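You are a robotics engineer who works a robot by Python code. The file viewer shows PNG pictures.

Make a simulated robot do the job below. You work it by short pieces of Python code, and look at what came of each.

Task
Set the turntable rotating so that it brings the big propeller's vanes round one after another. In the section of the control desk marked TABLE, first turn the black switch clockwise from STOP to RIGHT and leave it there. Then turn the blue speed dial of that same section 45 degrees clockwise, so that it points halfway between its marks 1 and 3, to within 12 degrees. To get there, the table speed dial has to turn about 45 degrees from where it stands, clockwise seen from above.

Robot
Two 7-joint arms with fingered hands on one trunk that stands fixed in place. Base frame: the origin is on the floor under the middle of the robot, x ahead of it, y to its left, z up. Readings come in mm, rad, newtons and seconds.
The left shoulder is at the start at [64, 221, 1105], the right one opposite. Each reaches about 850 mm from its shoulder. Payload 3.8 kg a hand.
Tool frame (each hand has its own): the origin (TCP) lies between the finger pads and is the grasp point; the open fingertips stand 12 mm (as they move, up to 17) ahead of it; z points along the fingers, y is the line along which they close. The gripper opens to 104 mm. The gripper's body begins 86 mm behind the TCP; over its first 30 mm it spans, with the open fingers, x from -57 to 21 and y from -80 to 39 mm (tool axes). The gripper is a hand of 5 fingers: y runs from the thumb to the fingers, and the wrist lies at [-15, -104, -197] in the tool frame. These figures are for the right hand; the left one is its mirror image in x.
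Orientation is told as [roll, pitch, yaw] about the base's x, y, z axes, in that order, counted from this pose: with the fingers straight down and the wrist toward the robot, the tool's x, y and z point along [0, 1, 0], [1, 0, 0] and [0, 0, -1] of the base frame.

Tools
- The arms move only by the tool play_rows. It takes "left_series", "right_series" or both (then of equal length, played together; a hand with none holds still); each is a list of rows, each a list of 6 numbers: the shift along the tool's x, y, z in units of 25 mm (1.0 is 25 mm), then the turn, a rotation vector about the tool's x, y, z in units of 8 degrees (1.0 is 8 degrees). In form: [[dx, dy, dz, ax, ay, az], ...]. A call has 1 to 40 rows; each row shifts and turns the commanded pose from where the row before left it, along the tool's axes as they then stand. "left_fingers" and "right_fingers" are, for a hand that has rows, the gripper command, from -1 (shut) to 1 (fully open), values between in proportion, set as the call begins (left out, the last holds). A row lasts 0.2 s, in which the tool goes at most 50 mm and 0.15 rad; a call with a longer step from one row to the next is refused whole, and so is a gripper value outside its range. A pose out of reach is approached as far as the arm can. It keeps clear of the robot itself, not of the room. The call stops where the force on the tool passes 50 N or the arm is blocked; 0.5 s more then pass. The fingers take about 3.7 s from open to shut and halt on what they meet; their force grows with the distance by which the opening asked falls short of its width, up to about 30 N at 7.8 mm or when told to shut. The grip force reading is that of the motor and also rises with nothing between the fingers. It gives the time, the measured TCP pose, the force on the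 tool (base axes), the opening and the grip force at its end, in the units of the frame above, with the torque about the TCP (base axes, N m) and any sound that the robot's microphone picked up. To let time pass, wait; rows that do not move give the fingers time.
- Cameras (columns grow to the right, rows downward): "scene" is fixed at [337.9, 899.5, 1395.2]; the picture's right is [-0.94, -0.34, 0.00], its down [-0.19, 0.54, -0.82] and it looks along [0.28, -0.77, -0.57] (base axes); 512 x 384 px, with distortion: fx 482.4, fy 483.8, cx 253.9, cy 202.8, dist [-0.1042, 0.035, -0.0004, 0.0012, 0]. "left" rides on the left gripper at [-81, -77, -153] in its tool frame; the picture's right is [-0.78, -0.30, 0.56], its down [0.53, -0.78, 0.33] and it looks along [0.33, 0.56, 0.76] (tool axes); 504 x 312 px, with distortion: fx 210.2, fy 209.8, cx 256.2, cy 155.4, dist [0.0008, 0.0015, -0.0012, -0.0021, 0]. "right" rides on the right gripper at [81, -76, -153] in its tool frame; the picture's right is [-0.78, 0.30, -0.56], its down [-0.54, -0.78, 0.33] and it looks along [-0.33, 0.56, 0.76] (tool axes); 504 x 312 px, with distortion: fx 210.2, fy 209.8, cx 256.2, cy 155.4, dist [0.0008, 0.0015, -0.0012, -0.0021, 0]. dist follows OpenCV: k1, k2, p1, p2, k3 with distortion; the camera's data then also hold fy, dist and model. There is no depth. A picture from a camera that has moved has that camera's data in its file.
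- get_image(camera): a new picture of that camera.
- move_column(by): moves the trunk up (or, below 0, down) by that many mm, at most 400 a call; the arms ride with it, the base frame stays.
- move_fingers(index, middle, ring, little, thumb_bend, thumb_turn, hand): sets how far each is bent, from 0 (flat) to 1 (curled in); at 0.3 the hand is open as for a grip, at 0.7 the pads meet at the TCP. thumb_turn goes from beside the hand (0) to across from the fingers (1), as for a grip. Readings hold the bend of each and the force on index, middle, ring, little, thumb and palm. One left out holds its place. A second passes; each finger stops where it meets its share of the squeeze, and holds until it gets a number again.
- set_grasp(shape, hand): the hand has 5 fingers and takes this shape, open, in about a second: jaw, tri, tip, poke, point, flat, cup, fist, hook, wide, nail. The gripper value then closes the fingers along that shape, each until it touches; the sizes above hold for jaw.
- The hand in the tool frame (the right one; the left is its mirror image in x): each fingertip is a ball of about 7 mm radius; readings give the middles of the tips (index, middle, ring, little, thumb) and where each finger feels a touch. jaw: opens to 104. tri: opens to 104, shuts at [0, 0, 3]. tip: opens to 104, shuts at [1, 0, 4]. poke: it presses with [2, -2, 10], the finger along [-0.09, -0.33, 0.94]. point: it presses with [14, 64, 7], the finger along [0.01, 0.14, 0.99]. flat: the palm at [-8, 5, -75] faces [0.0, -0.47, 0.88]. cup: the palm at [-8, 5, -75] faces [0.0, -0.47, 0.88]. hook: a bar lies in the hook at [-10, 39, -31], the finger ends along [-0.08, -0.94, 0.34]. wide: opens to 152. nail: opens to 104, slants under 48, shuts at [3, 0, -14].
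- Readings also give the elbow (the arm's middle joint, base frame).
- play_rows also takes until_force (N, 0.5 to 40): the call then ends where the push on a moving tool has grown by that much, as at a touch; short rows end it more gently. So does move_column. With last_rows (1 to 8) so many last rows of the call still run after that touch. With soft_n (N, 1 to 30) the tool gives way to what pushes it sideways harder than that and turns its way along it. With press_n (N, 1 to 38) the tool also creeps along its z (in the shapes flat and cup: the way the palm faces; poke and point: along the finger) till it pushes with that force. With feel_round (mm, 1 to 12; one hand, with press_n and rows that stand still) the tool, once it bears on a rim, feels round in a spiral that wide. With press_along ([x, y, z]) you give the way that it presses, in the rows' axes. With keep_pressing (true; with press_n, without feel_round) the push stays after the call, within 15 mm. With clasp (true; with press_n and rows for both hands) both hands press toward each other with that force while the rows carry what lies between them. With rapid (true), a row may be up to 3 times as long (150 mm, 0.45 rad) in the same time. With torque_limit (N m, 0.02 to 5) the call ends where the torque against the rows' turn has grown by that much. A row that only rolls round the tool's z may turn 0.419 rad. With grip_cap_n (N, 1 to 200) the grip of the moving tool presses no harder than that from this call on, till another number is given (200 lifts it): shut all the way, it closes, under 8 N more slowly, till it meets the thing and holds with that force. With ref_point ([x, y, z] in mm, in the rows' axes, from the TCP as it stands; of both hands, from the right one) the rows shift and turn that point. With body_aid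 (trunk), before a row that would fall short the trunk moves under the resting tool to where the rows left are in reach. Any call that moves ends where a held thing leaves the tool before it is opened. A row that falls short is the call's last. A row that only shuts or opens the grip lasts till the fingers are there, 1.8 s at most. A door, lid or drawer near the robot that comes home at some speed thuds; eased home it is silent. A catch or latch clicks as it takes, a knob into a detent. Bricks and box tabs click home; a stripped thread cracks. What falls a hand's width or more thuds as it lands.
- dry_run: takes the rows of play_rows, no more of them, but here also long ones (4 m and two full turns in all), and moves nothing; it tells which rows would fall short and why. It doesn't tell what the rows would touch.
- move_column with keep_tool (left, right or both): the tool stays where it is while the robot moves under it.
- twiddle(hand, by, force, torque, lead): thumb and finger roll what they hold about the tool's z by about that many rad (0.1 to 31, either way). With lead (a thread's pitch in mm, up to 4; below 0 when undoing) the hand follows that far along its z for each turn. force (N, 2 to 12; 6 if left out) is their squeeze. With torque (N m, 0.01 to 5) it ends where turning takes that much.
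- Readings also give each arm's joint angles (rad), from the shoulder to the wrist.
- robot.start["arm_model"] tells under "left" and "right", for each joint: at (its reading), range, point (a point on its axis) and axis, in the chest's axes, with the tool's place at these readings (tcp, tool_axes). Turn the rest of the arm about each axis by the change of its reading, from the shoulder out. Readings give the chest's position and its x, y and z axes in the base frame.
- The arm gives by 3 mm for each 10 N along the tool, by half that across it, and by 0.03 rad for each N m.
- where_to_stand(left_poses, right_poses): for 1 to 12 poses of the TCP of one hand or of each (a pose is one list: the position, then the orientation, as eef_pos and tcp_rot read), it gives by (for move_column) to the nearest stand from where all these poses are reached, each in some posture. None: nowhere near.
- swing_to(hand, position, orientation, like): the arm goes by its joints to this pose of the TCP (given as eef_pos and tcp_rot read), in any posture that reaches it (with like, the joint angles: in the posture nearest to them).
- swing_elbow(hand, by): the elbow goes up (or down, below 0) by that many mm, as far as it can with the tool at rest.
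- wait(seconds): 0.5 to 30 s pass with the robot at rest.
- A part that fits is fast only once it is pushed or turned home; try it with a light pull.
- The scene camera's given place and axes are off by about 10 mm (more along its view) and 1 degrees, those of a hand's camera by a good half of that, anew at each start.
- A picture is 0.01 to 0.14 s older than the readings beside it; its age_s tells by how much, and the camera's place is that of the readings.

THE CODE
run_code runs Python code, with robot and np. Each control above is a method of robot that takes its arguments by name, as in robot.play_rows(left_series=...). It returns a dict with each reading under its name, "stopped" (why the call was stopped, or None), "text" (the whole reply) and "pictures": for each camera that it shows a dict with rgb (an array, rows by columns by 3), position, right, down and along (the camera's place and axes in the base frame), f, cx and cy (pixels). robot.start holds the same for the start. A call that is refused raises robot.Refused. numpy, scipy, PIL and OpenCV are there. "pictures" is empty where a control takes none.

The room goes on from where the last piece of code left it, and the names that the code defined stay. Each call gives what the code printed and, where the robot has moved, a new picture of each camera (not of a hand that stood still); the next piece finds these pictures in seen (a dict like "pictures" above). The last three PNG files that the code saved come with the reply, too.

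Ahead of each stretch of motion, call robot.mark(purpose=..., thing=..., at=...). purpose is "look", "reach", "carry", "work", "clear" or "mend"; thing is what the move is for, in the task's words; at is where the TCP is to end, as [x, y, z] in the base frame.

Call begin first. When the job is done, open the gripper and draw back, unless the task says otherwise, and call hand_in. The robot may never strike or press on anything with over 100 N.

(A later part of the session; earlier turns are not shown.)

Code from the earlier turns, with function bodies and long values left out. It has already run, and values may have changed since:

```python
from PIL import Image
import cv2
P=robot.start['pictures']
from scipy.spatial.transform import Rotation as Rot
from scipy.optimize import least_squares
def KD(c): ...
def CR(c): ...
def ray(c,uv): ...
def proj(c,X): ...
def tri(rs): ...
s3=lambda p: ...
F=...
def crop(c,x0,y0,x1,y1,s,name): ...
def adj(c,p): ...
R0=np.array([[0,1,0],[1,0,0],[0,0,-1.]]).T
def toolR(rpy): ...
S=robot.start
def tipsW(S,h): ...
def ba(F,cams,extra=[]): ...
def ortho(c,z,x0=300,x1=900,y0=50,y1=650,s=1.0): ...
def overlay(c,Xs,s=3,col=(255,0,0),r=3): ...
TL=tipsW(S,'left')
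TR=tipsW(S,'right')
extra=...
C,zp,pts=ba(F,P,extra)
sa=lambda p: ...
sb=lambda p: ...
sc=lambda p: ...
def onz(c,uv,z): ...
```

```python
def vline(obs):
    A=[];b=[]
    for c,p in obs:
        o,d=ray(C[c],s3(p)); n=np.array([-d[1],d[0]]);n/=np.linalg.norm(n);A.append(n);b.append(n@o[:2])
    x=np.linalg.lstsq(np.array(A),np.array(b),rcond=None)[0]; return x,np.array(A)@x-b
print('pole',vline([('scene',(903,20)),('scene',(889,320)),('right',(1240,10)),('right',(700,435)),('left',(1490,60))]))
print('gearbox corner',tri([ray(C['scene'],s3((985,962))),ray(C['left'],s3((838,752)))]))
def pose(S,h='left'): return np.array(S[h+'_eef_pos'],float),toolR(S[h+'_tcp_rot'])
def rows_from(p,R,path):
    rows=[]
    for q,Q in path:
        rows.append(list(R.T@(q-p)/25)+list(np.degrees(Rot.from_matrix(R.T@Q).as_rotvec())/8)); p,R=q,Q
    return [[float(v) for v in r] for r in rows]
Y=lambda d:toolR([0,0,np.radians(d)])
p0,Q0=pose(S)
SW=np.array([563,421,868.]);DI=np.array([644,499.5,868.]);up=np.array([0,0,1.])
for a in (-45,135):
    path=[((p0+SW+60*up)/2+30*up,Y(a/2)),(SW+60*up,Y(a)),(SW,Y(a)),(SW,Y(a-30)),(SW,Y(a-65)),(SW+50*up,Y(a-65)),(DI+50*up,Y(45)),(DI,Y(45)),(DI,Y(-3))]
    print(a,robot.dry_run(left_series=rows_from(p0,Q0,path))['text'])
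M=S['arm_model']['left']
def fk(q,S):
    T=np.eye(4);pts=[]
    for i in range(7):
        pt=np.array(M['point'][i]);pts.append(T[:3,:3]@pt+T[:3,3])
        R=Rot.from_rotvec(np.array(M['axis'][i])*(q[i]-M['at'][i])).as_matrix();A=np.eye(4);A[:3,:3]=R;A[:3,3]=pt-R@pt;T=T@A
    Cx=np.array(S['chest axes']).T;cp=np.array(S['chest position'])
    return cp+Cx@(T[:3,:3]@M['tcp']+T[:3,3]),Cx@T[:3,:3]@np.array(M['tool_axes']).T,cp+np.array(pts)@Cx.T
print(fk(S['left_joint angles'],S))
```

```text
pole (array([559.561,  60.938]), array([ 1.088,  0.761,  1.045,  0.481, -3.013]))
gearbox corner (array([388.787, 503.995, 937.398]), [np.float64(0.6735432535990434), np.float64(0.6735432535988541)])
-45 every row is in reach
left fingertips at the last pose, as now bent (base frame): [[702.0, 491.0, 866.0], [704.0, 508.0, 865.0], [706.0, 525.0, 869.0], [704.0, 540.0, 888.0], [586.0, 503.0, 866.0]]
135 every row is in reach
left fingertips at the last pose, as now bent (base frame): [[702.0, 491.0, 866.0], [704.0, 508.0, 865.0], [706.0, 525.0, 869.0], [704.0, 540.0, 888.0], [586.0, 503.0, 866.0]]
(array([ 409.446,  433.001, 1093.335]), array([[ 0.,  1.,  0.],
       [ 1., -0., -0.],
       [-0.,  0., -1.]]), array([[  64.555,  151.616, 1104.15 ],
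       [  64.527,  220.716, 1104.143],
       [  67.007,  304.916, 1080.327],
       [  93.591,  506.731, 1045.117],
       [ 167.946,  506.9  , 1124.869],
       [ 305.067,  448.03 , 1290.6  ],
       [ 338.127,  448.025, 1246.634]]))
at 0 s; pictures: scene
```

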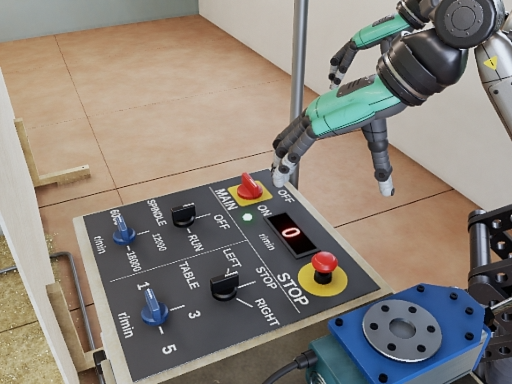

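```python
rng=np.array(M['range'])
def ik(p,R,q0,S,w=3):
    def f(q):
        a,B,pts=fk(q,S); return np.r_[a-p,300*Rot.from_matrix(B@R.T).as_rotvec(),w*(q-q0)]
    o=least_squares(f,np.clip(q0,rng[:,0]+.011,rng[:,1]-.011),bounds=(rng[:,0]+.01,rng[:,1]-.01)); return o.x,np.linalg.norm(o.fun[:6]),fk(o.x,S)[2]
for a in (-45,135):
    print('---',a)
    path=[(p0+(SW+60*up-p0)*t,a*t) for t in np.linspace(0,1,7)[1:]]+[(SW,a),(SW,a-20),(SW,a-40),(SW,a-65),(SW+50*up,a-65),((SW+DI)/2+50*up,(a-20)/2),(DI+50*up,45),(DI,45),(DI,20),(DI,-3)]
    q=np.array(S['left_joint angles'])
    for p,y in path:
        q,e,pt=ik(p,Y(y),q,S); print(np.round(p),round(y),np.round(q,2),round(e,1),np.round(pt[3]),np.round(pt[5]))
```

```text
--- -45
[ 435.  431. 1066.] -8 [ 0.28  1.29  0.6   1.97  1.44 -1.68  0.14] 0.0 [  95.  506. 1041.] [ 333.  459. 1263.]
[ 460.  429. 1038.] -15 [ 0.3   1.31  0.48  1.9   1.49 -1.55 -0.01] 0.0 [  97.  506. 1045.] [ 363.  470. 1236.]
[ 486.  427. 1011.] -22 [ 0.41  1.35  0.24  1.8   1.57 -1.43 -0.18] 0.1 [ 105.  507. 1055.] [ 395.  481. 1208.]
[512. 425. 983.] -30 [ 0.67  1.23 -0.01  1.68  1.52 -1.47 -0.36] 0.1 [ 136.  496. 1030.] [ 429.  490. 1180.]
[537. 423. 956.] -38 [ 0.81  1.11 -0.14  1.53  1.49 -1.51 -0.55] 0.0 [ 166.  480. 1012.] [ 464.  498. 1153.]
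[563. 421. 928.] -45 [ 0.94  1.   -0.24  1.36  1.45 -1.54 -0.75] 0.0 [ 197.  462. 1003.] [ 500.  505. 1125.]
[563. 421. 868.] -45 [ 0.8   0.98 -0.22  1.35  1.45 -1.43 -0.81] 0.0 [184. 460. 983.] [ 500.  505. 1065.]
[563. 421. 868.] -65 [ 1.    0.89 -0.31  1.11  1.49 -1.65 -1.2 ] 0.1 [221. 442. 992.] [ 532.  522. 1065.]
[563. 421. 868.] -85 [ 1.21  0.79 -0.42  0.83  1.44 -1.85 -1.58] 0.1 [ 262.  419. 1015.] [ 569.  526. 1065.]
[563. 421. 868.] -110 [ 1.58  0.61 -0.85  0.29  1.46 -2.   -2.18] 0.8 [ 316.  369. 1077.] [ 612.  514. 1065.]
[563. 421. 918.] -110 [ 1.75  0.67 -1.39  0.34  1.94 -2.   -2.12] 0.7 [ 312.  378. 1106.] [ 612.  514. 1115.]
[604. 460. 918.] -32 [ 1.65  1.19 -1.38  1.15  1.9  -1.12 -0.7 ] 0.2 [ 198.  482. 1095.] [ 524.  529. 1115.]
[644. 500. 918.] 45 [ 1.7   1.06 -1.45  1.23  0.98 -1.26  1.02] 0.1 [ 232.  462. 1098.] [ 560.  436. 1115.]
[644. 500. 868.] 45 [ 1.62  1.06 -1.48  1.23  0.96 -1.17  1.08] 0.0 [ 232.  461. 1083.] [ 560.  436. 1065.]
[644. 500. 868.] 20 [ 1.58  1.14 -1.43  1.22  1.2  -0.95  0.53] 0.0 [ 212.  474. 1082.] [ 541.  478. 1065.]
[644. 500. 868.] -3 [ 1.52  1.12 -1.31  1.07  1.55 -0.91 -0.14] 0.1 [ 215.  471. 1074.] [ 541.  520. 1065.]
--- 135
[ 435.  431. 1066.] 22 [ 0.24  1.38  0.57  2.1   1.22 -1.75  0.71] 0.0 [  91.  510. 1066.] [ 332.  405. 1263.]
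[ 460.  429. 1038.] 45 [ 0.06  1.66  0.5   2.07  1.2  -1.66  1.24] 0.1 [  96.  510. 1141.] [ 376.  366. 1236.]
[ 486.  427. 1011.] 68 [-0.22  1.97  0.55  1.95  1.3  -1.63  1.72] 0.0 [ 138.  484. 1210.] [ 432.  336. 1208.]
[512. 425. 983.] 90 [-0.47  2.2   0.61  1.72  1.47 -1.68  2.08] 0.0 [ 198.  447. 1236.] [ 497.  320. 1180.]
[537. 423. 956.] 112 [-0.7   2.39  0.66  1.41  1.66 -1.75  2.34] 0.0 [ 255.  407. 1227.] [ 563.  321. 1153.]
[563. 421. 928.] 135 [-0.95  2.56  0.73  0.99  1.84 -1.85  2.52] 0.1 [ 305.  366. 1190.] [ 626.  337. 1125.]
[563. 421. 868.] 135 [-1.06  2.56  0.74  0.98  1.82 -1.76  2.56] 0.0 [ 313.  366. 1162.] [ 626.  337. 1065.]
[563. 421. 868.] 115 [-0.96  2.47  0.7   1.24  1.66 -1.62  2.4 ] 0.0 [ 293.  387. 1182.] [ 594.  320. 1065.]
[563. 421. 868.] 95 [-0.86  2.38  0.65  1.45  1.48 -1.48  2.22] 0.0 [ 270.  410. 1195.] [ 557.  316. 1065.]
[563. 421. 868.] 70 [-0.74  2.24  0.59  1.66  1.27 -1.29  1.95] 0.0 [ 234.  440. 1199.] [ 513.  328. 1065.]
[563. 421. 918.] 70 [-0.64  2.22  0.61  1.67  1.32 -1.37  1.87] 0.0 [ 221.  443. 1214.] [ 513.  328. 1115.]
[604. 460. 918.] 58 [-0.7   2.2   0.62  1.49  1.32 -1.16  1.55] 0.0 [ 224.  446. 1203.] [ 535.  380. 1115.]
[644. 500. 918.] 45 [-0.82  2.22  0.69  1.24  1.42 -0.96  1.15] 0.1 [ 238.  443. 1186.] [ 560.  436. 1115.]
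[644. 500. 868.] 45 [-0.91  2.23  0.67  1.23  1.39 -0.87  1.23] 0.0 [ 248.  440. 1170.] [ 560.  436. 1065.]
[644. 500. 868.] 20 [-0.95  2.1   0.78  1.22  1.56 -0.69  0.6 ] 0.1 [ 224.  462. 1154.] [ 541.  478. 1065.]
[644. 500. 868.] -3 [-1.13  2.06  1.03  1.07  1.95 -0.71 -0.19] 0.1 [ 222.  467. 1129.] [ 540.  520. 1065.]
at 0 s; pictures: none, as the robot has not moved
```

```python
def ease(n,a=.25):
    t=(np.arange(n)+.5)/n; v=np.minimum(1,np.minimum(t,1-t)/a); return np.cumsum(v)/v.sum()
def show(r,h='left'):
    print('stopped',r['stopped'])
    print('\n'.join(l for l in r['text'].split('\n') if not l.startswith('right_') or 'eef' in l))
H=np.array([563,421,915.])
path=[(p0+(H-p0)*t+up*25*np.sin(np.pi*t),Y(135*t)) for t in ease(21,.2)]
rows=rows_from(p0,Q0,path)
print(np.abs(np.array(rows)).max(0)); d=robot.dry_run(left_series=rows)['text'];print(d)
if d.startswith('every row'):
    robot.mark(purpose='reach',thing='black TABLE switch',at=[563,421,868])
    robot.set_grasp(shape='tri',hand='left')
    r1=robot.play_rows(left_series=rows,left_fingers=-0.2); show(r1)
    cmd=path[-1]
```

```text
[0.368 0.346 0.593 0.007 0.    1.004]
every row is in reach
left fingertips at the last pose, as now bent (base frame): [[527.0, 467.0, 912.0], [514.0, 455.0, 911.0], [501.0, 444.0, 915.0], [493.0, 431.0, 934.0], [605.0, 380.0, 914.0]]
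stopped None
time: 5.6
left_eef_pos: [562.8, 421.5, 915.0]
left_tcp_rot: [0.004, -0.002, 2.355]
left_force: [0.7, -0.4, 0.0]
left_ft_torque: [0.0, 0.01, -0.04]
left_gripper_width: 39.0
left_gripper_force: 0.1
left_shape: tri
left_bend: [0.54, 0.54, 0.95, 0.96, 0.55, 1.0]
left_finger forces: [0.0, 0.0, 0.0, 0.0, 0.1, 0.0]
left_fingertips: [[-9.6, 28.3, 5.0], [8.8, 28.0, 4.3], [25.2, -7.3, -55.7], [36.1, -9.3, -62.4], [0.1, -28.5, 3.5]]
left_joint angles: [-0.967, 2.562, 0.707, 0.988, 1.854, -1.822, 2.519]
left_elbow: [304.8, 366.0, 1186.6]
right_eef_pos: [425.2, 64.3, 1058.4]
left joints allow a turn about the tool's z of: [4.189, -0.175]
trunk travel left (down, up): [-187.0, 270.0]
chest position: [25.5, -0.5, 1111.8]
chest axes: [[0.9819, 0.0, -0.1893], [0.0, 1.0, 0.0], [0.1893, 0.0, 0.9819]]
at 6 s; pictures: scene, left
```

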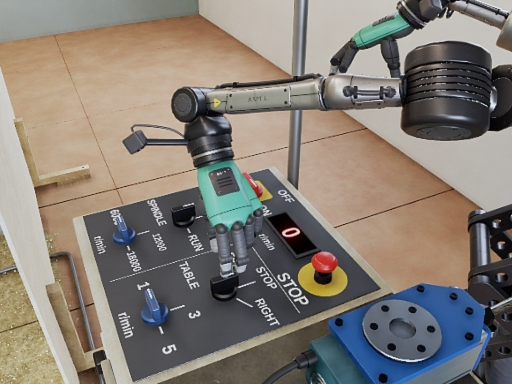

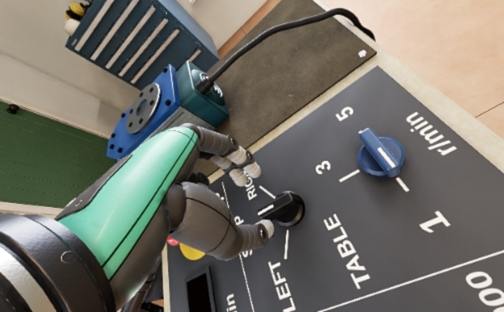

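```python
P1=dict(seen)
# hand-camera correction in tool frame
def mount(c,S):
    p,R=pose(S); return R.T@(c['position']-p),R.T@CR(c)
mt=mount(C['left'],S)
def handcam(c,r,mt):
    p,R=pose(r); d=dict(c); d['position']=p+R@mt[0]; d['right'],d['down'],d['along']=(R@mt[1]).T; return d
L1=handcam(P1['left'],r1,mt)
def dots(c,Xs,s=3):
    im=cv2.resize(c['rgb'],None,fx=s,fy=s,interpolation=cv2.INTER_CUBIC)
    for p in proj(c,Xs):
        if np.abs(p).max()<3000: cv2.circle(im,tuple(np.round((p+.5)*s-.5).astype(int).tolist()),3,(255,0,0),-1)
    return im
Xs=np.vstack([[[*v,zp] for v in pts.values()],[[563,421,878],[644,499.5,878]],tipsW(r1,'left')])
Image.fromarray(dots(L1,Xs)).save('a.png')
crop(L1,220,110,430,270,7,'b.png')
sc1=dict(C['scene']);sc1['rgb']=P1['scene']['rgb']
Image.fromarray(dots(sc1,Xs,8)[1700:2800,1000:2400]).save('c.png')
```

```text
at 6 s; pictures: a.png, b.png, c.png
```

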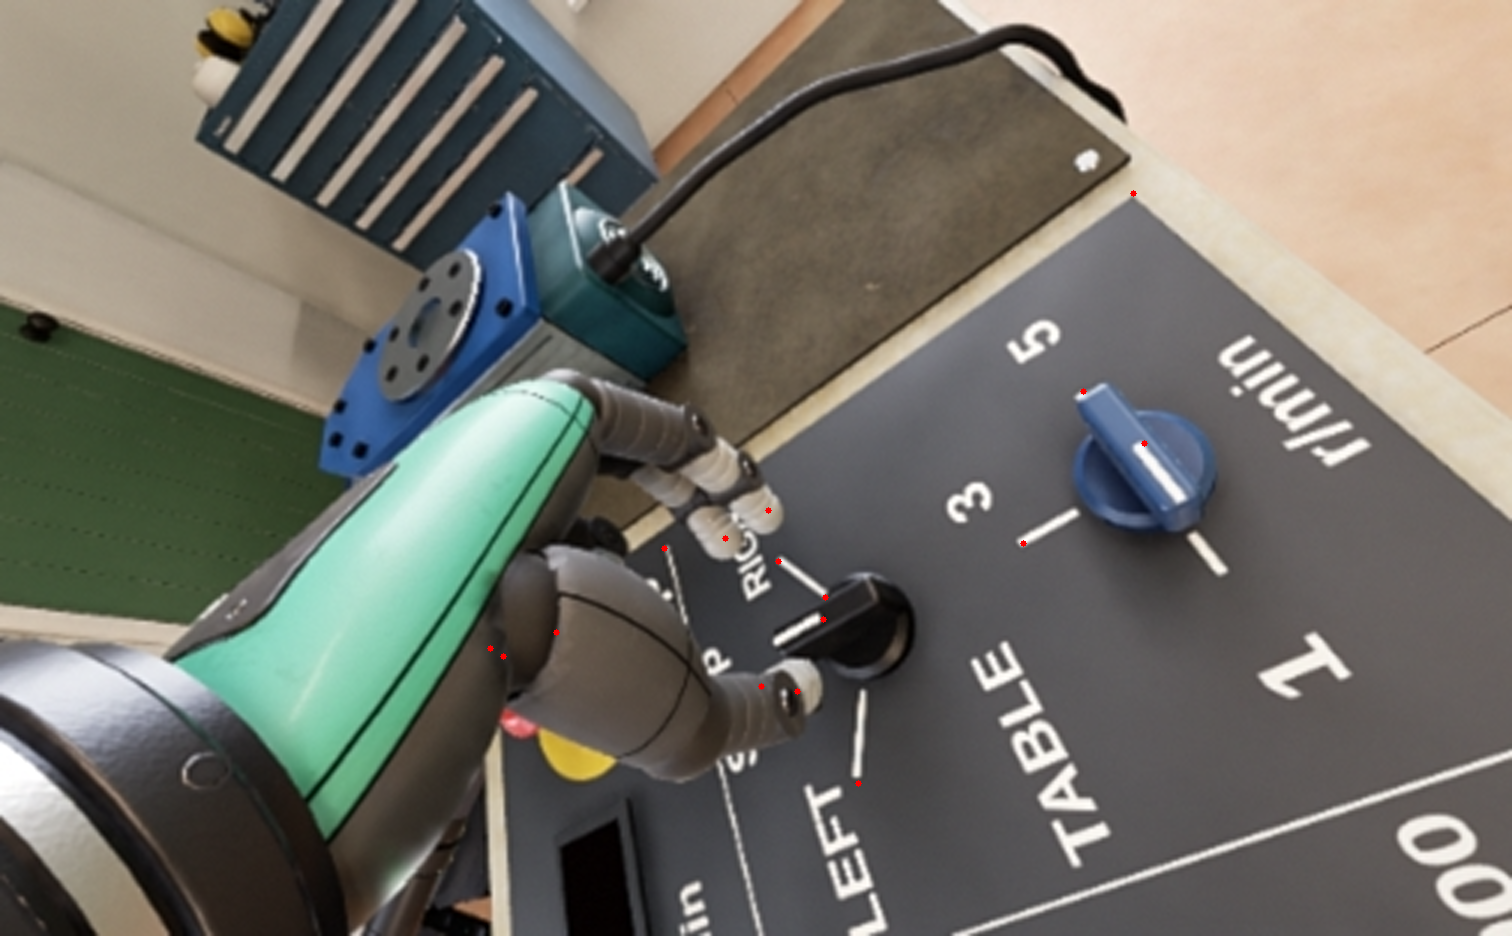

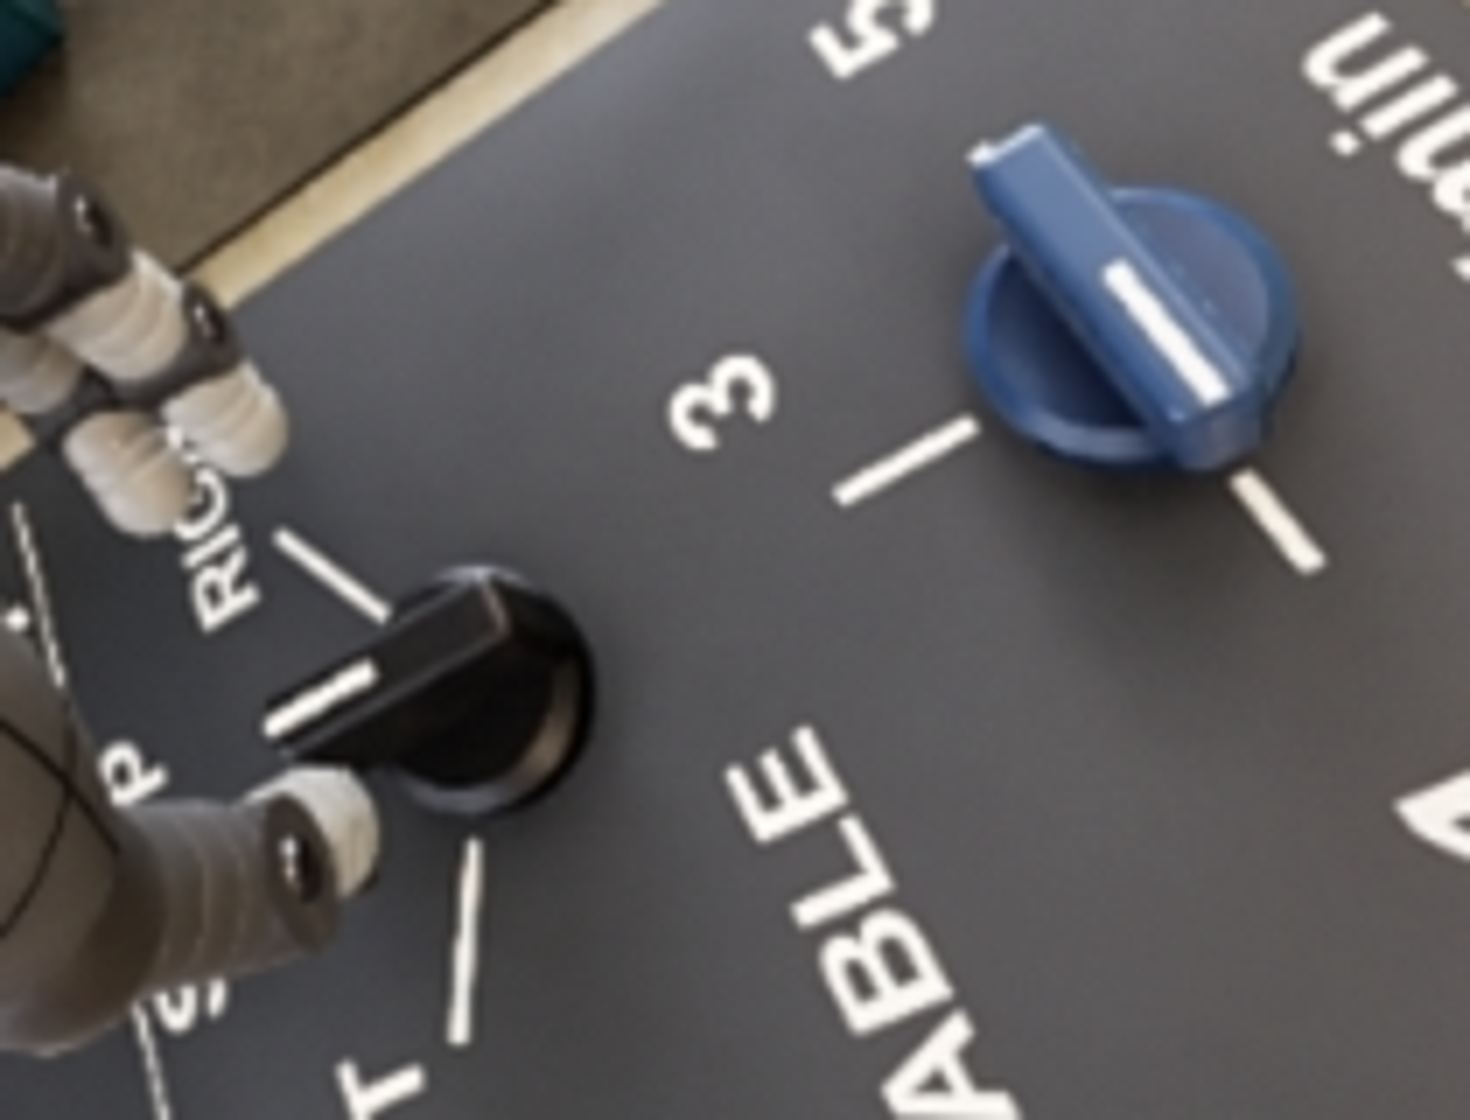

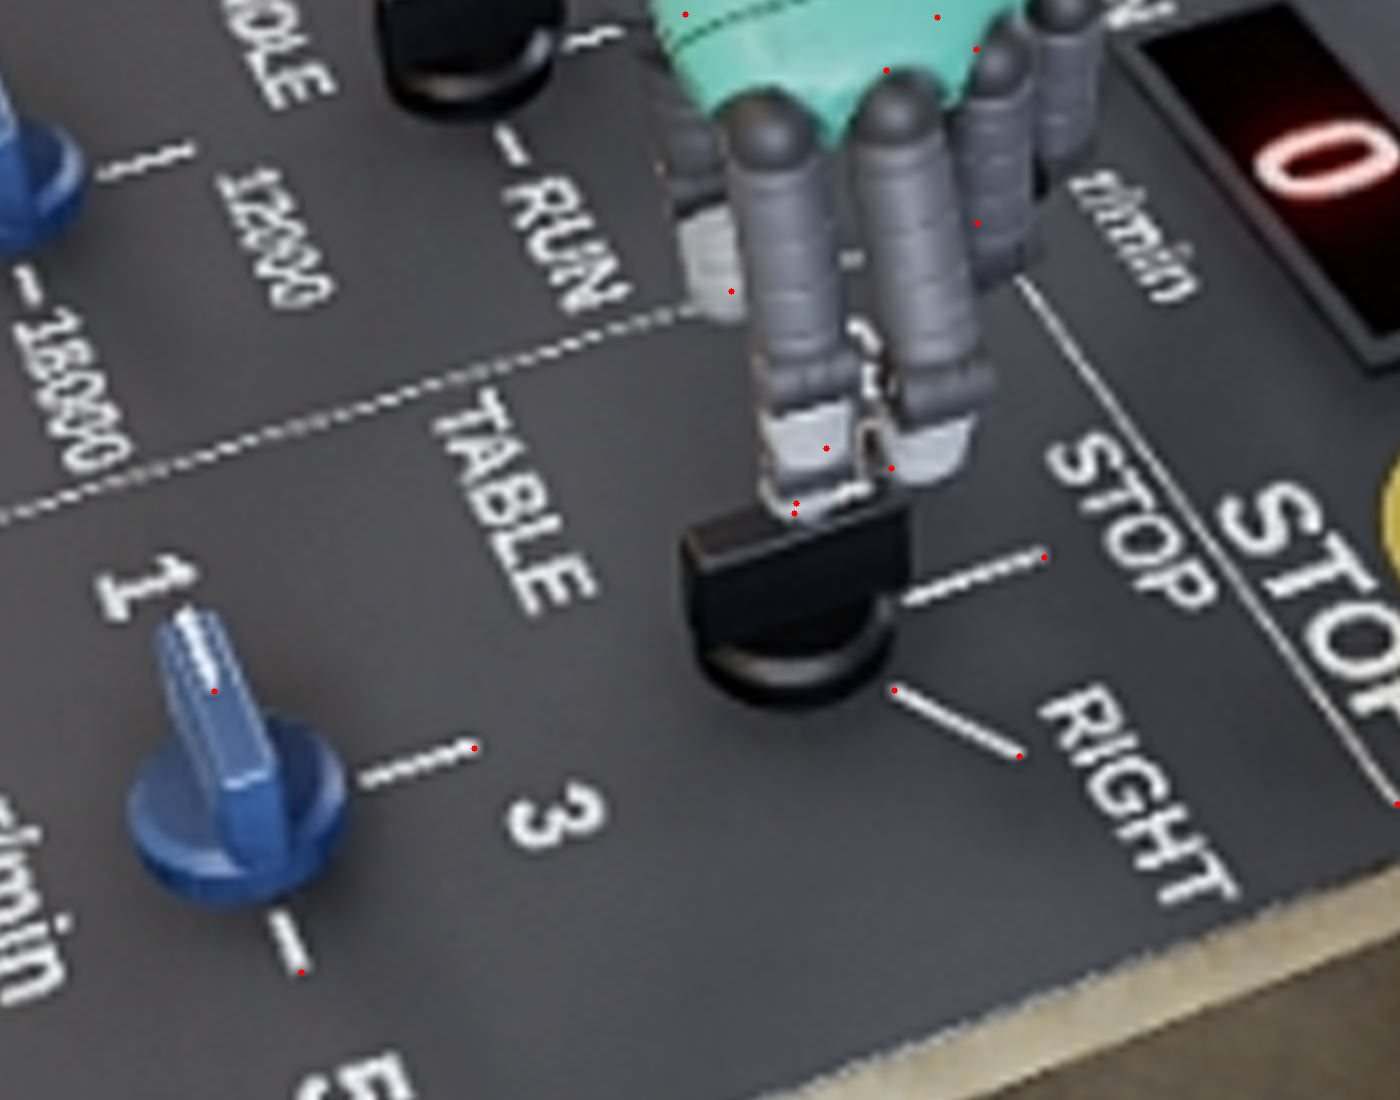

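```python
s7=lambda p:(220+(p[0]+.5)/7-.5,110+(p[1]+.5)/7-.5)
G={k:{c:s3(p) for c,p in v.items()} for k,v in F.items()}
G['c4']['l1']=s3((1133,197));G['e2']['l1']=s3((667,548))
G['right_o'].update(l1=s7((279,535)),scene=sa((1193,513)),left=sb((840,748)))
G['left_o'].update(l1=s7((459,1044)),left=sb((983,293)),right=sc((486,320)))
G['left_i']=dict(l1=s7((472,840)),left=sb((873,408)),right=sc((279,228)))
G['3_o'].update(l1=s7((837,497)),scene=sa((583,500)),left=sb((520,441)))
G['3_i']=dict(l1=s7((974,422)),scene=sa((452,540)),left=sb((438,430)))
G['1_o']=dict(l1=s7((1316,568)),left=sb((411,262)))
G['1_i']=dict(l1=s7((1240,479)))
T={'swtip':dict(l1=s7((267,729)),scene=sa((1058,203)),left=sb((826,445))),
'swmid':dict(l1=s7((374,668)),scene=sa((945,230)),left=sb((727,435))),
'ditip':dict(l1=s7((1217,396)),left=sb((312,262))),
'dimid':dict(l1=s7((1113,267)),scene=sa((283,435)),left=sb((283,345))),
'ditail':dict(l1=s7((1010,146)),scene=sa((325,540))),
'swtail':dict(l1=s7((494,605)),scene=sa((822,278)),left=sb((637,425)))}
def cams_of(x):
    C={c:adj(P[c],x[6*i:6*i+6]) for i,c in enumerate(['scene','right','left'])}
    m=mount(C['left'],S); C['l1']=handcam(P1['left'],r1,m); return C,m
allp=list(G.items())+list(T.items())
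def res(x):
    C,m=cams_of(x);r=[]
    for i,s in enumerate([1,.55,.55]): r+=list(x[6*i:6*i+3]/(8*s))+list(x[6*i+3:6*i+6]/(np.radians(.7)*s))
    for (k,v),xy in zip(allp,x[20:].reshape(-1,2)):
        for c,p in v.items(): r+=list((proj(C[c],[*xy,x[19] if k in T else x[18]])[0]-p)/.5)
    for c,X,p,s in extra: r+=list((proj(C[c],X)[0]-s3(p))/s)
    return np.array(r)
CC=dict(C,l1=L1)
x0=np.r_[np.zeros(18),845,878,np.ravel([onz(CC[list(v)[0]],list(v.values())[0],878 if k in T else 845)[:2] for k,v in allp])]
o=least_squares(res,x0,loss='soft_l1',x_scale='jac');x=o.x
C2,mt=cams_of(x);zp,zt=x[18:20];Q=dict(zip([k for k,v in allp],x[20:].reshape(-1,2)))
print(o.cost,zp,zt);print(Q)
ang=lambda a,b:np.degrees(np.arctan2(*(b-a)[1::-1]))%360
for a,b in [('e3','junc'),('e2','e1'),('c4','c1'),('swtail','swtip'),('swmid','swtip'),('right_i','right_o'),('left_i','left_o'),('3_i','3_o'),('1_i','1_o'),('5_o','1_o'),('ditail','ditip'),('dimid','ditip')]: print(a,b,ang(Q[a],Q[b]),np.linalg.norm(Q[a]-Q[b]),(Q[a]+Q[b])/2)
```

```text
25.252188281776174 842.9874622981749 876.5608297620194
{'c1': array([333.457, 331.958]), 'c2': array([614.548,  53.15 ]), 'c3': array([895.023, 334.679]), 'c4': array([612.672, 613.073]), 'lamp': array([596.782, 233.998]), 'junc': array([574.203, 293.112]), 'e1': array([705.334, 161.235]), 'e2': array([441.144, 423.375]), 'e3': array([744.826, 465.962]), 'stop_o': array([525.046, 385.159]), 'right_o': array([511.194, 436.517]), 'right_i': array([539.985, 428.61 ]), 'left_o': array([577.917, 370.898]), '3_o': array([609.102, 469.559]), '5_o': array([614.536, 529.482]), 'off_o': array([666.501, 245.064]), 'left_i': array([569.238, 399.929]), '3_i': array([625.002, 485.569]), '1_o': array([668.736, 475.653]), '1_i': array([658.475, 485.162]), 'swtip': array([546.886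, 406.537]), 'swmid': array([561.558, 421.202]), 'ditip': array([657.571, 486.289]), 'dimid': array([643.672, 500.34 ]), 'ditail': array([627.875, 515.645]), 'swtail': array([577.059, 436.359])}
e3 junc 225.37130223171275 242.87738536552934 [659.515 379.537]
e2 e1 315.223239173046 372.1740315308873 [573.239 292.305]
c4 c1 225.19430082000233 396.21530193485285 [473.065 472.516]
swtail swtip 224.6648445682438 42.42388642010034 [561.973 421.448]
swmid swtip 224.9862665732931 20.74381133504502 [554.222 413.869]
right_i right_o 164.6428315606038 29.857264024005538 [525.59  432.564]
left_i left_o 286.6446139593133 30.300580068847 [573.577 385.414]
3_i 3_o 225.19619005466228 22.5638092264413 [617.052 477.564]
1_i 1_o 317.17984711216343 13.98985502385039 [663.606 480.407]
5_o 1_o 315.1966124047302 76.38924348231197 [641.636 502.568]
ditail ditip 315.3297147404757 41.756782694907855 [642.723 500.967]
dimid ditip 314.68918402264427 19.76414849150073 [650.621 493.315]
at 6 s; pictures: none, as the robot has not moved
```

```python
SW=np.array([562.2,421.6,869.]);DI=np.array([642.4,501.4,869.])
def go(path,**k):
    global cmd
    r=robot.play_rows(left_series=rows_from(*cmd,path),**k)
    cmd=path[-1] if not r['stopped'] else pose(r)
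    return r
robot.mark(purpose='reach',thing='black TABLE switch',at=SW.tolist())
a=cmd[0]
r2=go([(a+(SW-a)*t,Y(135)) for t in ease(6)],left_fingers=-0.4); show(r2)
if not r2['stopped'] and np.linalg.norm(r2['left_force'])<4:
    r3=go([cmd]*2,left_fingers=-1); show(r3)
```

```text
stopped None
time: 7.2
left_eef_pos: [562.4, 421.9, 868.6]
left_tcp_rot: [0.003, -0.002, 2.353]
left_force: [-0.1, -0.2, -0.4]
left_ft_torque: [-0.02, 0.01, 0.0]
left_gripper_width: 31.3
left_gripper_force: 0.0
left_shape: tri
left_bend: [0.58, 0.58, 0.95, 0.96, 0.58, 1.0]
left_finger forces: [0.0, 0.1, 0.0, 0.0, 0.1, 0.0]
left_fingertips: [[-9.4, 22.1, 4.3], [9.4, 22.1, 3.9], [25.7, -7.2, -55.9], [37.0, -8.2, -61.6], [0.0, -22.6, 3.1]]
left_joint angles: [-1.051, 2.567, 0.7, 0.977, 1.852, -1.745, 2.545]
left_elbow: [311.6, 362.1, 1166.9]
right_eef_pos: [425.5, 64.4, 1058.1]
left joints allow a turn about the tool's z of: [4.014, -0.175]
trunk travel left (down, up): [-187.0, 270.0]
chest position: [25.6, -0.4, 1111.8]
chest axes: [[0.9819, 0.0, -0.1894], [0.0, 1.0, -0.0001], [0.1894, 0.0001, 0.9819]]
stopped None
time: 9.3
left_eef_pos: [561.3, 423.4, 869.8]
left_tcp_rot: [0.004, -0.003, 2.353]
left_force: [-1.3, 2.6, -0.4]
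left_mean force: [-0.58, 0.63, 0.25]
left_ft_torque: [0.03, 0.0, 0.0]
left_gripper_width: 4.7
left_gripper_force: 29.8
left_shape: tri
left_bend: [0.69, 0.69, 0.99, 1.0, 0.66, 1.0]
left_finger forces: [16.4, 13.8, 0.0, 0.0, 28.1, 0.0]
left_fingertips: [[-9.6, 8.8, 3.9], [10.3, 9.2, 4.6], [25.7, -7.2, -61.5], [36.5, -7.7, -67.0], [-1.7, -12.3, 2.0]]
left_touch: [[-8.9, 4.9, 3.4], [9.4, 4.9, 4.6], -, -, [-0.9, -6.7, 1.9]]
left_joint angles: [-1.052, 2.567, 0.7, 0.979, 1.852, -1.745, 2.545]
left_elbow: [311.6, 362.1, 1166.9]
right_eef_pos: [425.3, 64.6, 1058.1]
left joints allow a turn about the tool's z of: [4.014, -0.175]
trunk travel left (down, up): [-187.0, 270.0]
chest position: [25.4, -0.1, 1111.8]
chest axes: [[0.9819, 0.0, -0.1893], [-0.0001, 1.0, -0.0003], [0.1893, 0.0004, 0.9819]]
at 9 s; pictures: scene, left
```

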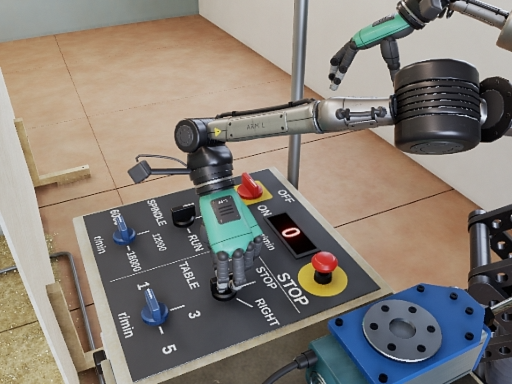

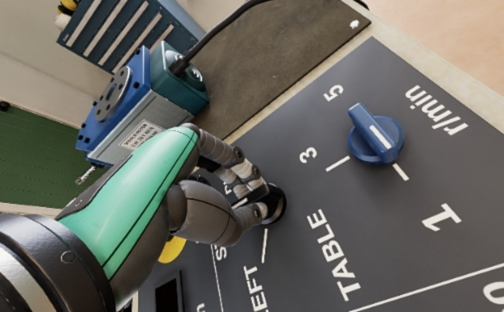

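```python
robot.mark(purpose='work',thing='black TABLE switch',at=SW.tolist())
r4=go([(SW,Y(135-61*t)) for t in ease(12)],torque_limit=0.8); show(r4)
def top(r,c,cen,z,name,w=65,s=7):
    L=handcam(c,r,mt); im=ortho(L,z,cen[0]-w,cen[0]+w,cen[1]-w,cen[1]+w,s); Image.fromarray(im).save(name); return L
c=robot.get_image(camera='left')['pictures']['left']
L4=top(r4,c,SW,zt,'a.png'); crop(c,200,130,340,270,7,'b.png')
crop(robot.get_image(camera='scene')['pictures']['scene'],120,200,340,360,6,'c.png')
```

```text
stopped None
time: 12.0
left_eef_pos: [563.3, 424.2, 869.5]
left_tcp_rot: [0.002, -0.005, 1.297]
left_force: [-0.7, 5.3, 0.4]
left_ft_torque: [0.06, 0.03, 0.03]
left_gripper_width: 4.8
left_gripper_force: 30.0
left_shape: tri
left_bend: [0.68, 0.69, 1.0, 1.0, 0.66, 1.0]
left_finger forces: [16.5, 16.7, 0.0, 0.1, 28.2, 0.1]
left_fingertips: [[-9.6, 8.8, 3.9], [8.1, 8.7, 4.3], [25.2, -4.9, -64.2], [36.7, -5.2, -71.0], [-1.7, -12.3, 2.0]]
left_touch: [[-8.7, 5.2, 4.6], [8.6, 5.0, 4.2], -, -, [0.1, -6.9, 1.7]]
left_joint angles: [-0.742, 2.279, 0.567, 1.628, 1.323, -1.306, 2.002]
left_elbow: [239.9, 432.3, 1204.1]
right_eef_pos: [425.2, 65.1, 1057.9]
left joints allow a turn about the tool's z of: [2.967, -1.222]
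trunk travel left (down, up): [-187.0, 270.0]
chest position: [26.2, 1.0, 1111.7]
chest axes: [[0.9818, -0.0001, -0.19], [-0.0001, 1.0, -0.0009], [0.19, 0.0009, 0.9818]]
heard: click
at 14 s; pictures: scene, left, a.png, b.png, c.png
```

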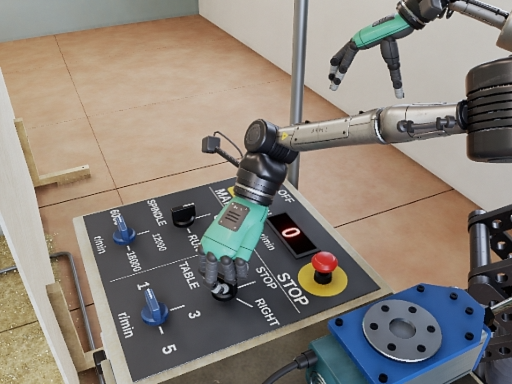

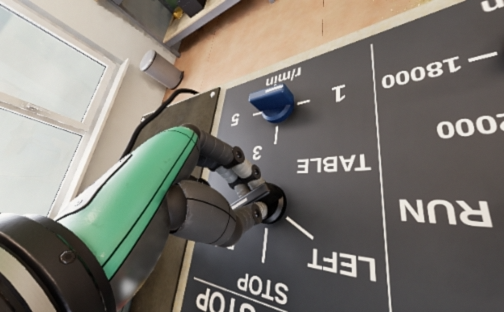

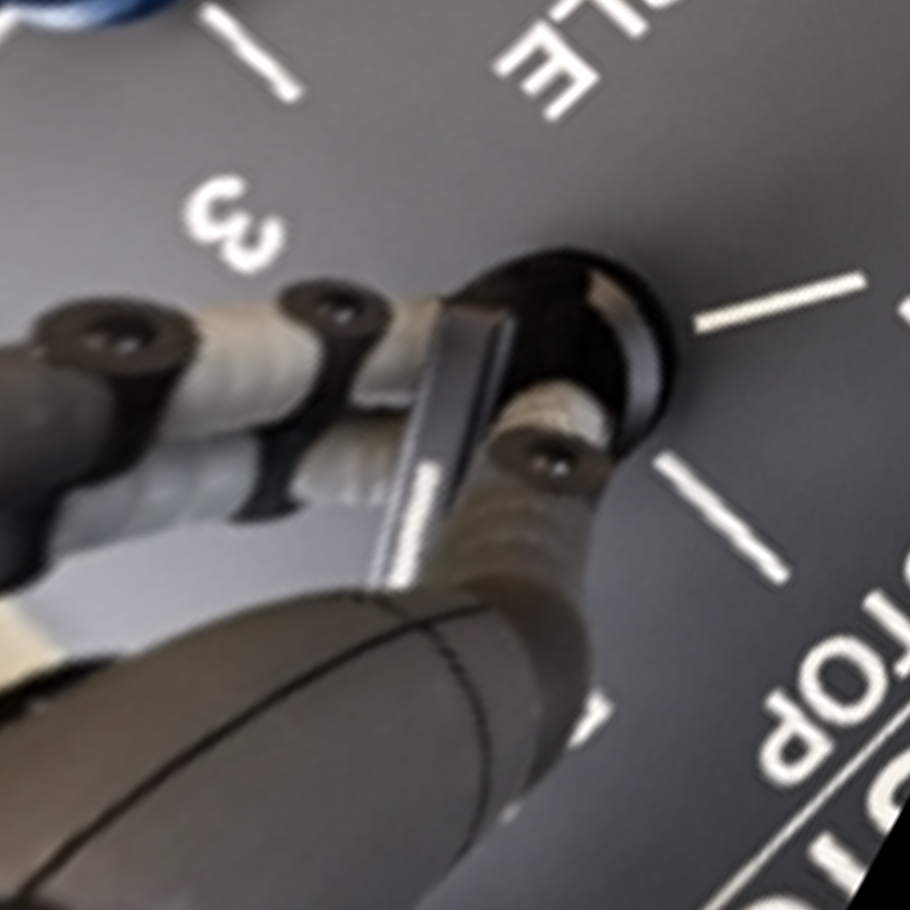

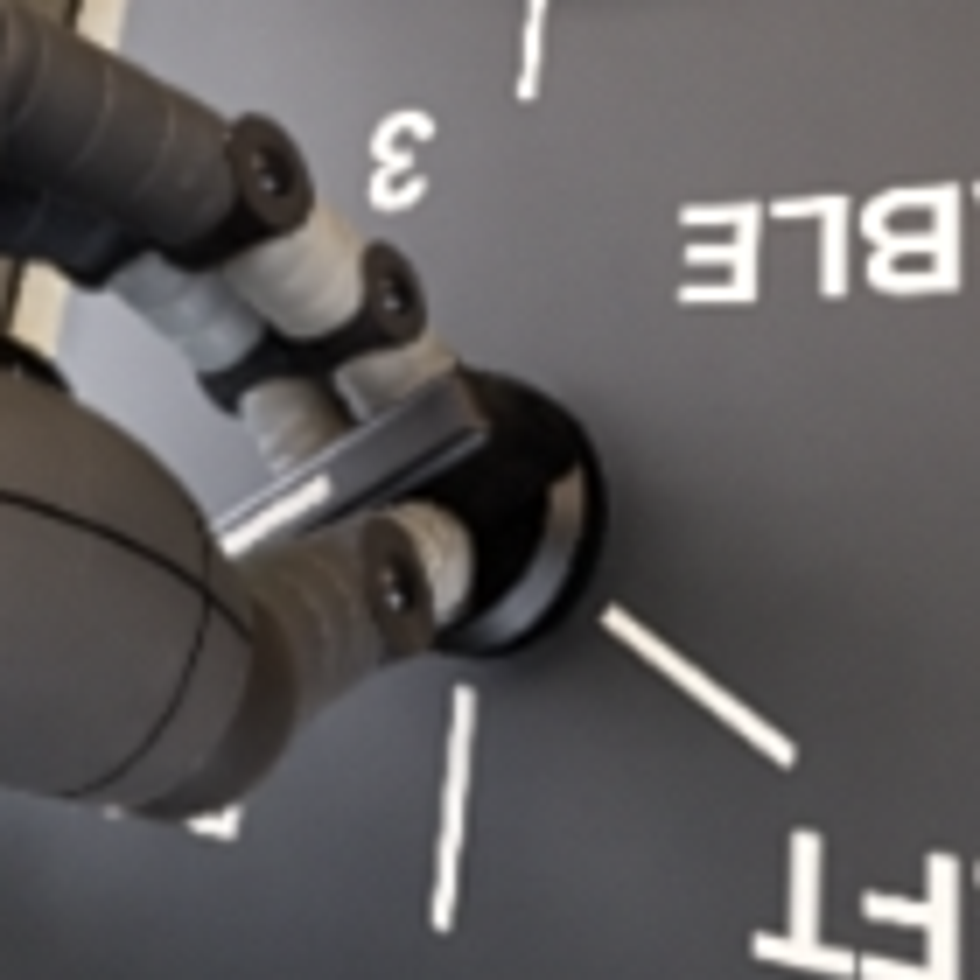

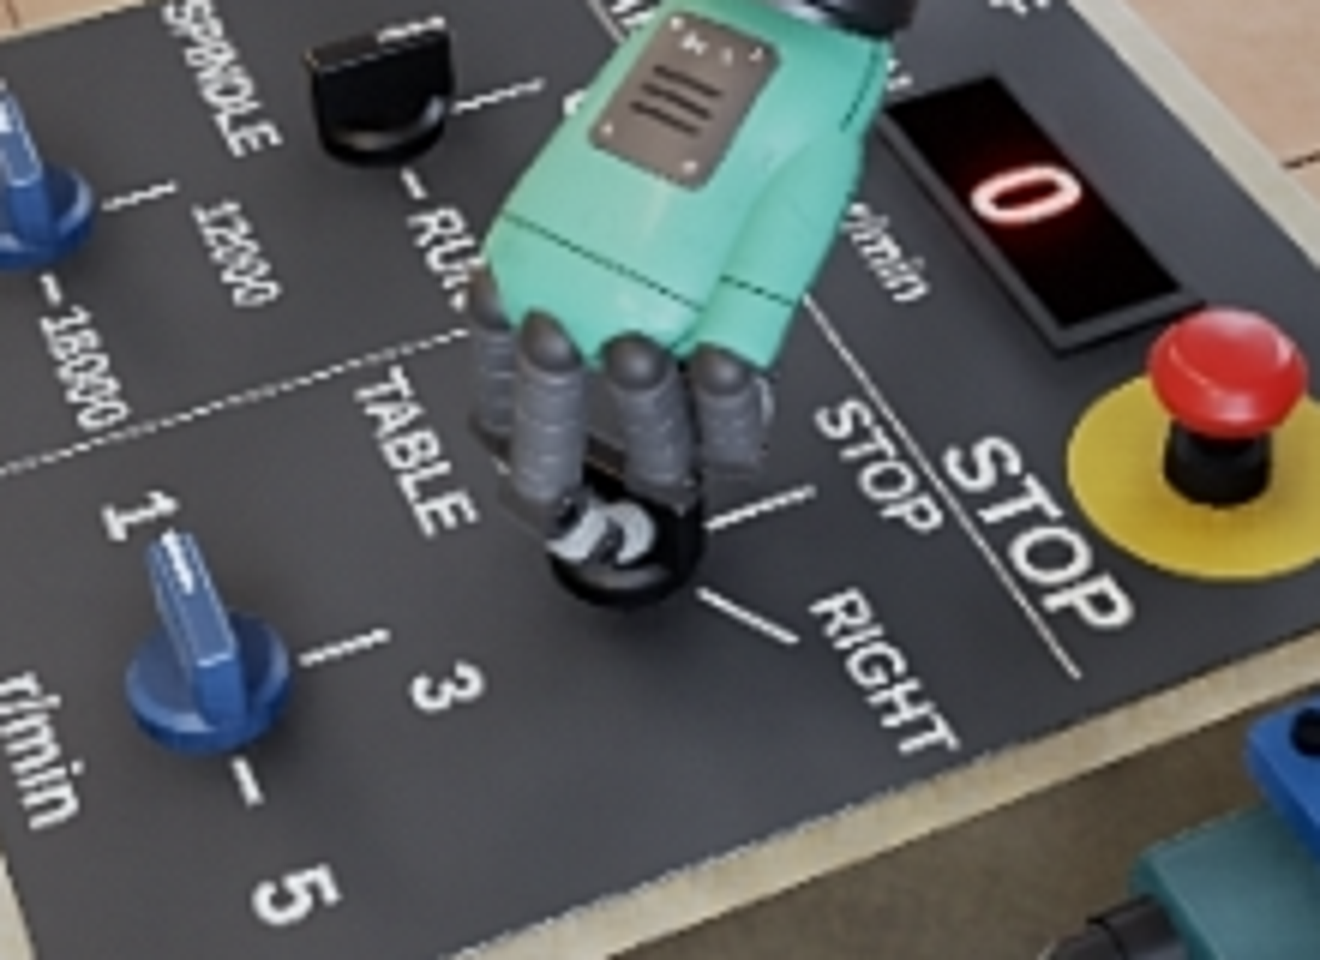

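```python
DI=np.array([642.8,502.3,869.])
from scipy.interpolate import PchipInterpolator
u=[0,.22,.5,.78,1]
fz=PchipInterpolator(u,[0,28,40,28,0]);fs=PchipInterpolator([0,.18,.5,.82,1],[0,0,.5,1,1])
path=[(SW+(DI-SW)*fs(t)+up*fz(t),Y(74+(45.2-74)*fs(t))) for t in ease(14,.15)]
d=robot.dry_run(left_series=rows_from(*cmd,path))['text'];print(d)
if d.startswith('every row'):
    robot.mark(purpose='clear',thing='black TABLE switch',at=SW.tolist())
    r5=go([cmd],left_fingers=-0.35); print(r5['left_gripper_width'],r5['left_finger forces'],r5['left_eef_pos'],r5['stopped'])
    if r5['left_gripper_width']>20:
        robot.mark(purpose='reach',thing='blue TABLE speed dial',at=DI.tolist())
        r6=go(path); show(r6)
        c=robot.get_image(camera='left')['pictures']['left']
        L6=top(r6,c,DI,zt,'a.png')
        crop(robot.get_image(camera='scene')['pictures']['scene'],100,220,300,360,6,'c.png')
```

```text
every row is in reach
left fingertips at the last pose, as now bent (base frame): [[656.0, 503.0, 865.0], [645.0, 514.0, 865.0], [623.0, 518.0, 934.0], [613.0, 525.0, 940.0], [636.0, 494.0, 867.0]]
34.0 [0.0, 0.0, 0.1, 0.0, 0.0, 0.0] [562.8, 424.3, 869.8] None
stopped None
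time: 23.7
left_eef_pos: [643.5, 504.0, 868.6]
left_tcp_rot: [0.0, 0.002, 0.789]
left_force: [1.5, 0.0, -0.2]
left_ft_torque: [0.01, 0.02, -0.03]
left_gripper_width: 34.0
left_gripper_force: 0.0
left_shape: tri
left_bend: [0.57, 0.57, 0.95, 0.96, 0.56, 1.0]
left_finger forces: [0.1, 0.0, 0.0, 0.0, 0.0, 0.0]
left_fingertips: [[-9.1, 24.3, 3.8], [8.1, 24.0, 3.7], [25.5, -7.1, -54.9], [35.3, -8.1, -61.8], [0.0, -25.4, 3.3]]
left_joint angles: [-0.894, 2.239, 0.63, 1.223, 1.412, -0.857, 1.225]
left_elbow: [248.9, 439.7, 1174.1]
right_eef_pos: [425.4, 64.4, 1058.1]
left joints allow a turn about the tool's z of: [1.222, -0.873]
trunk travel left (down, up): [-187.0, 270.0]
chest position: [25.8, -0.1, 1111.5]
chest axes: [[0.9818, 0.0, -0.19], [0.0, 1.0, -0.0001], [0.19, 0.0001, 0.9818]]
at 25 s; pictures: scene, left, a.png, c.png
```

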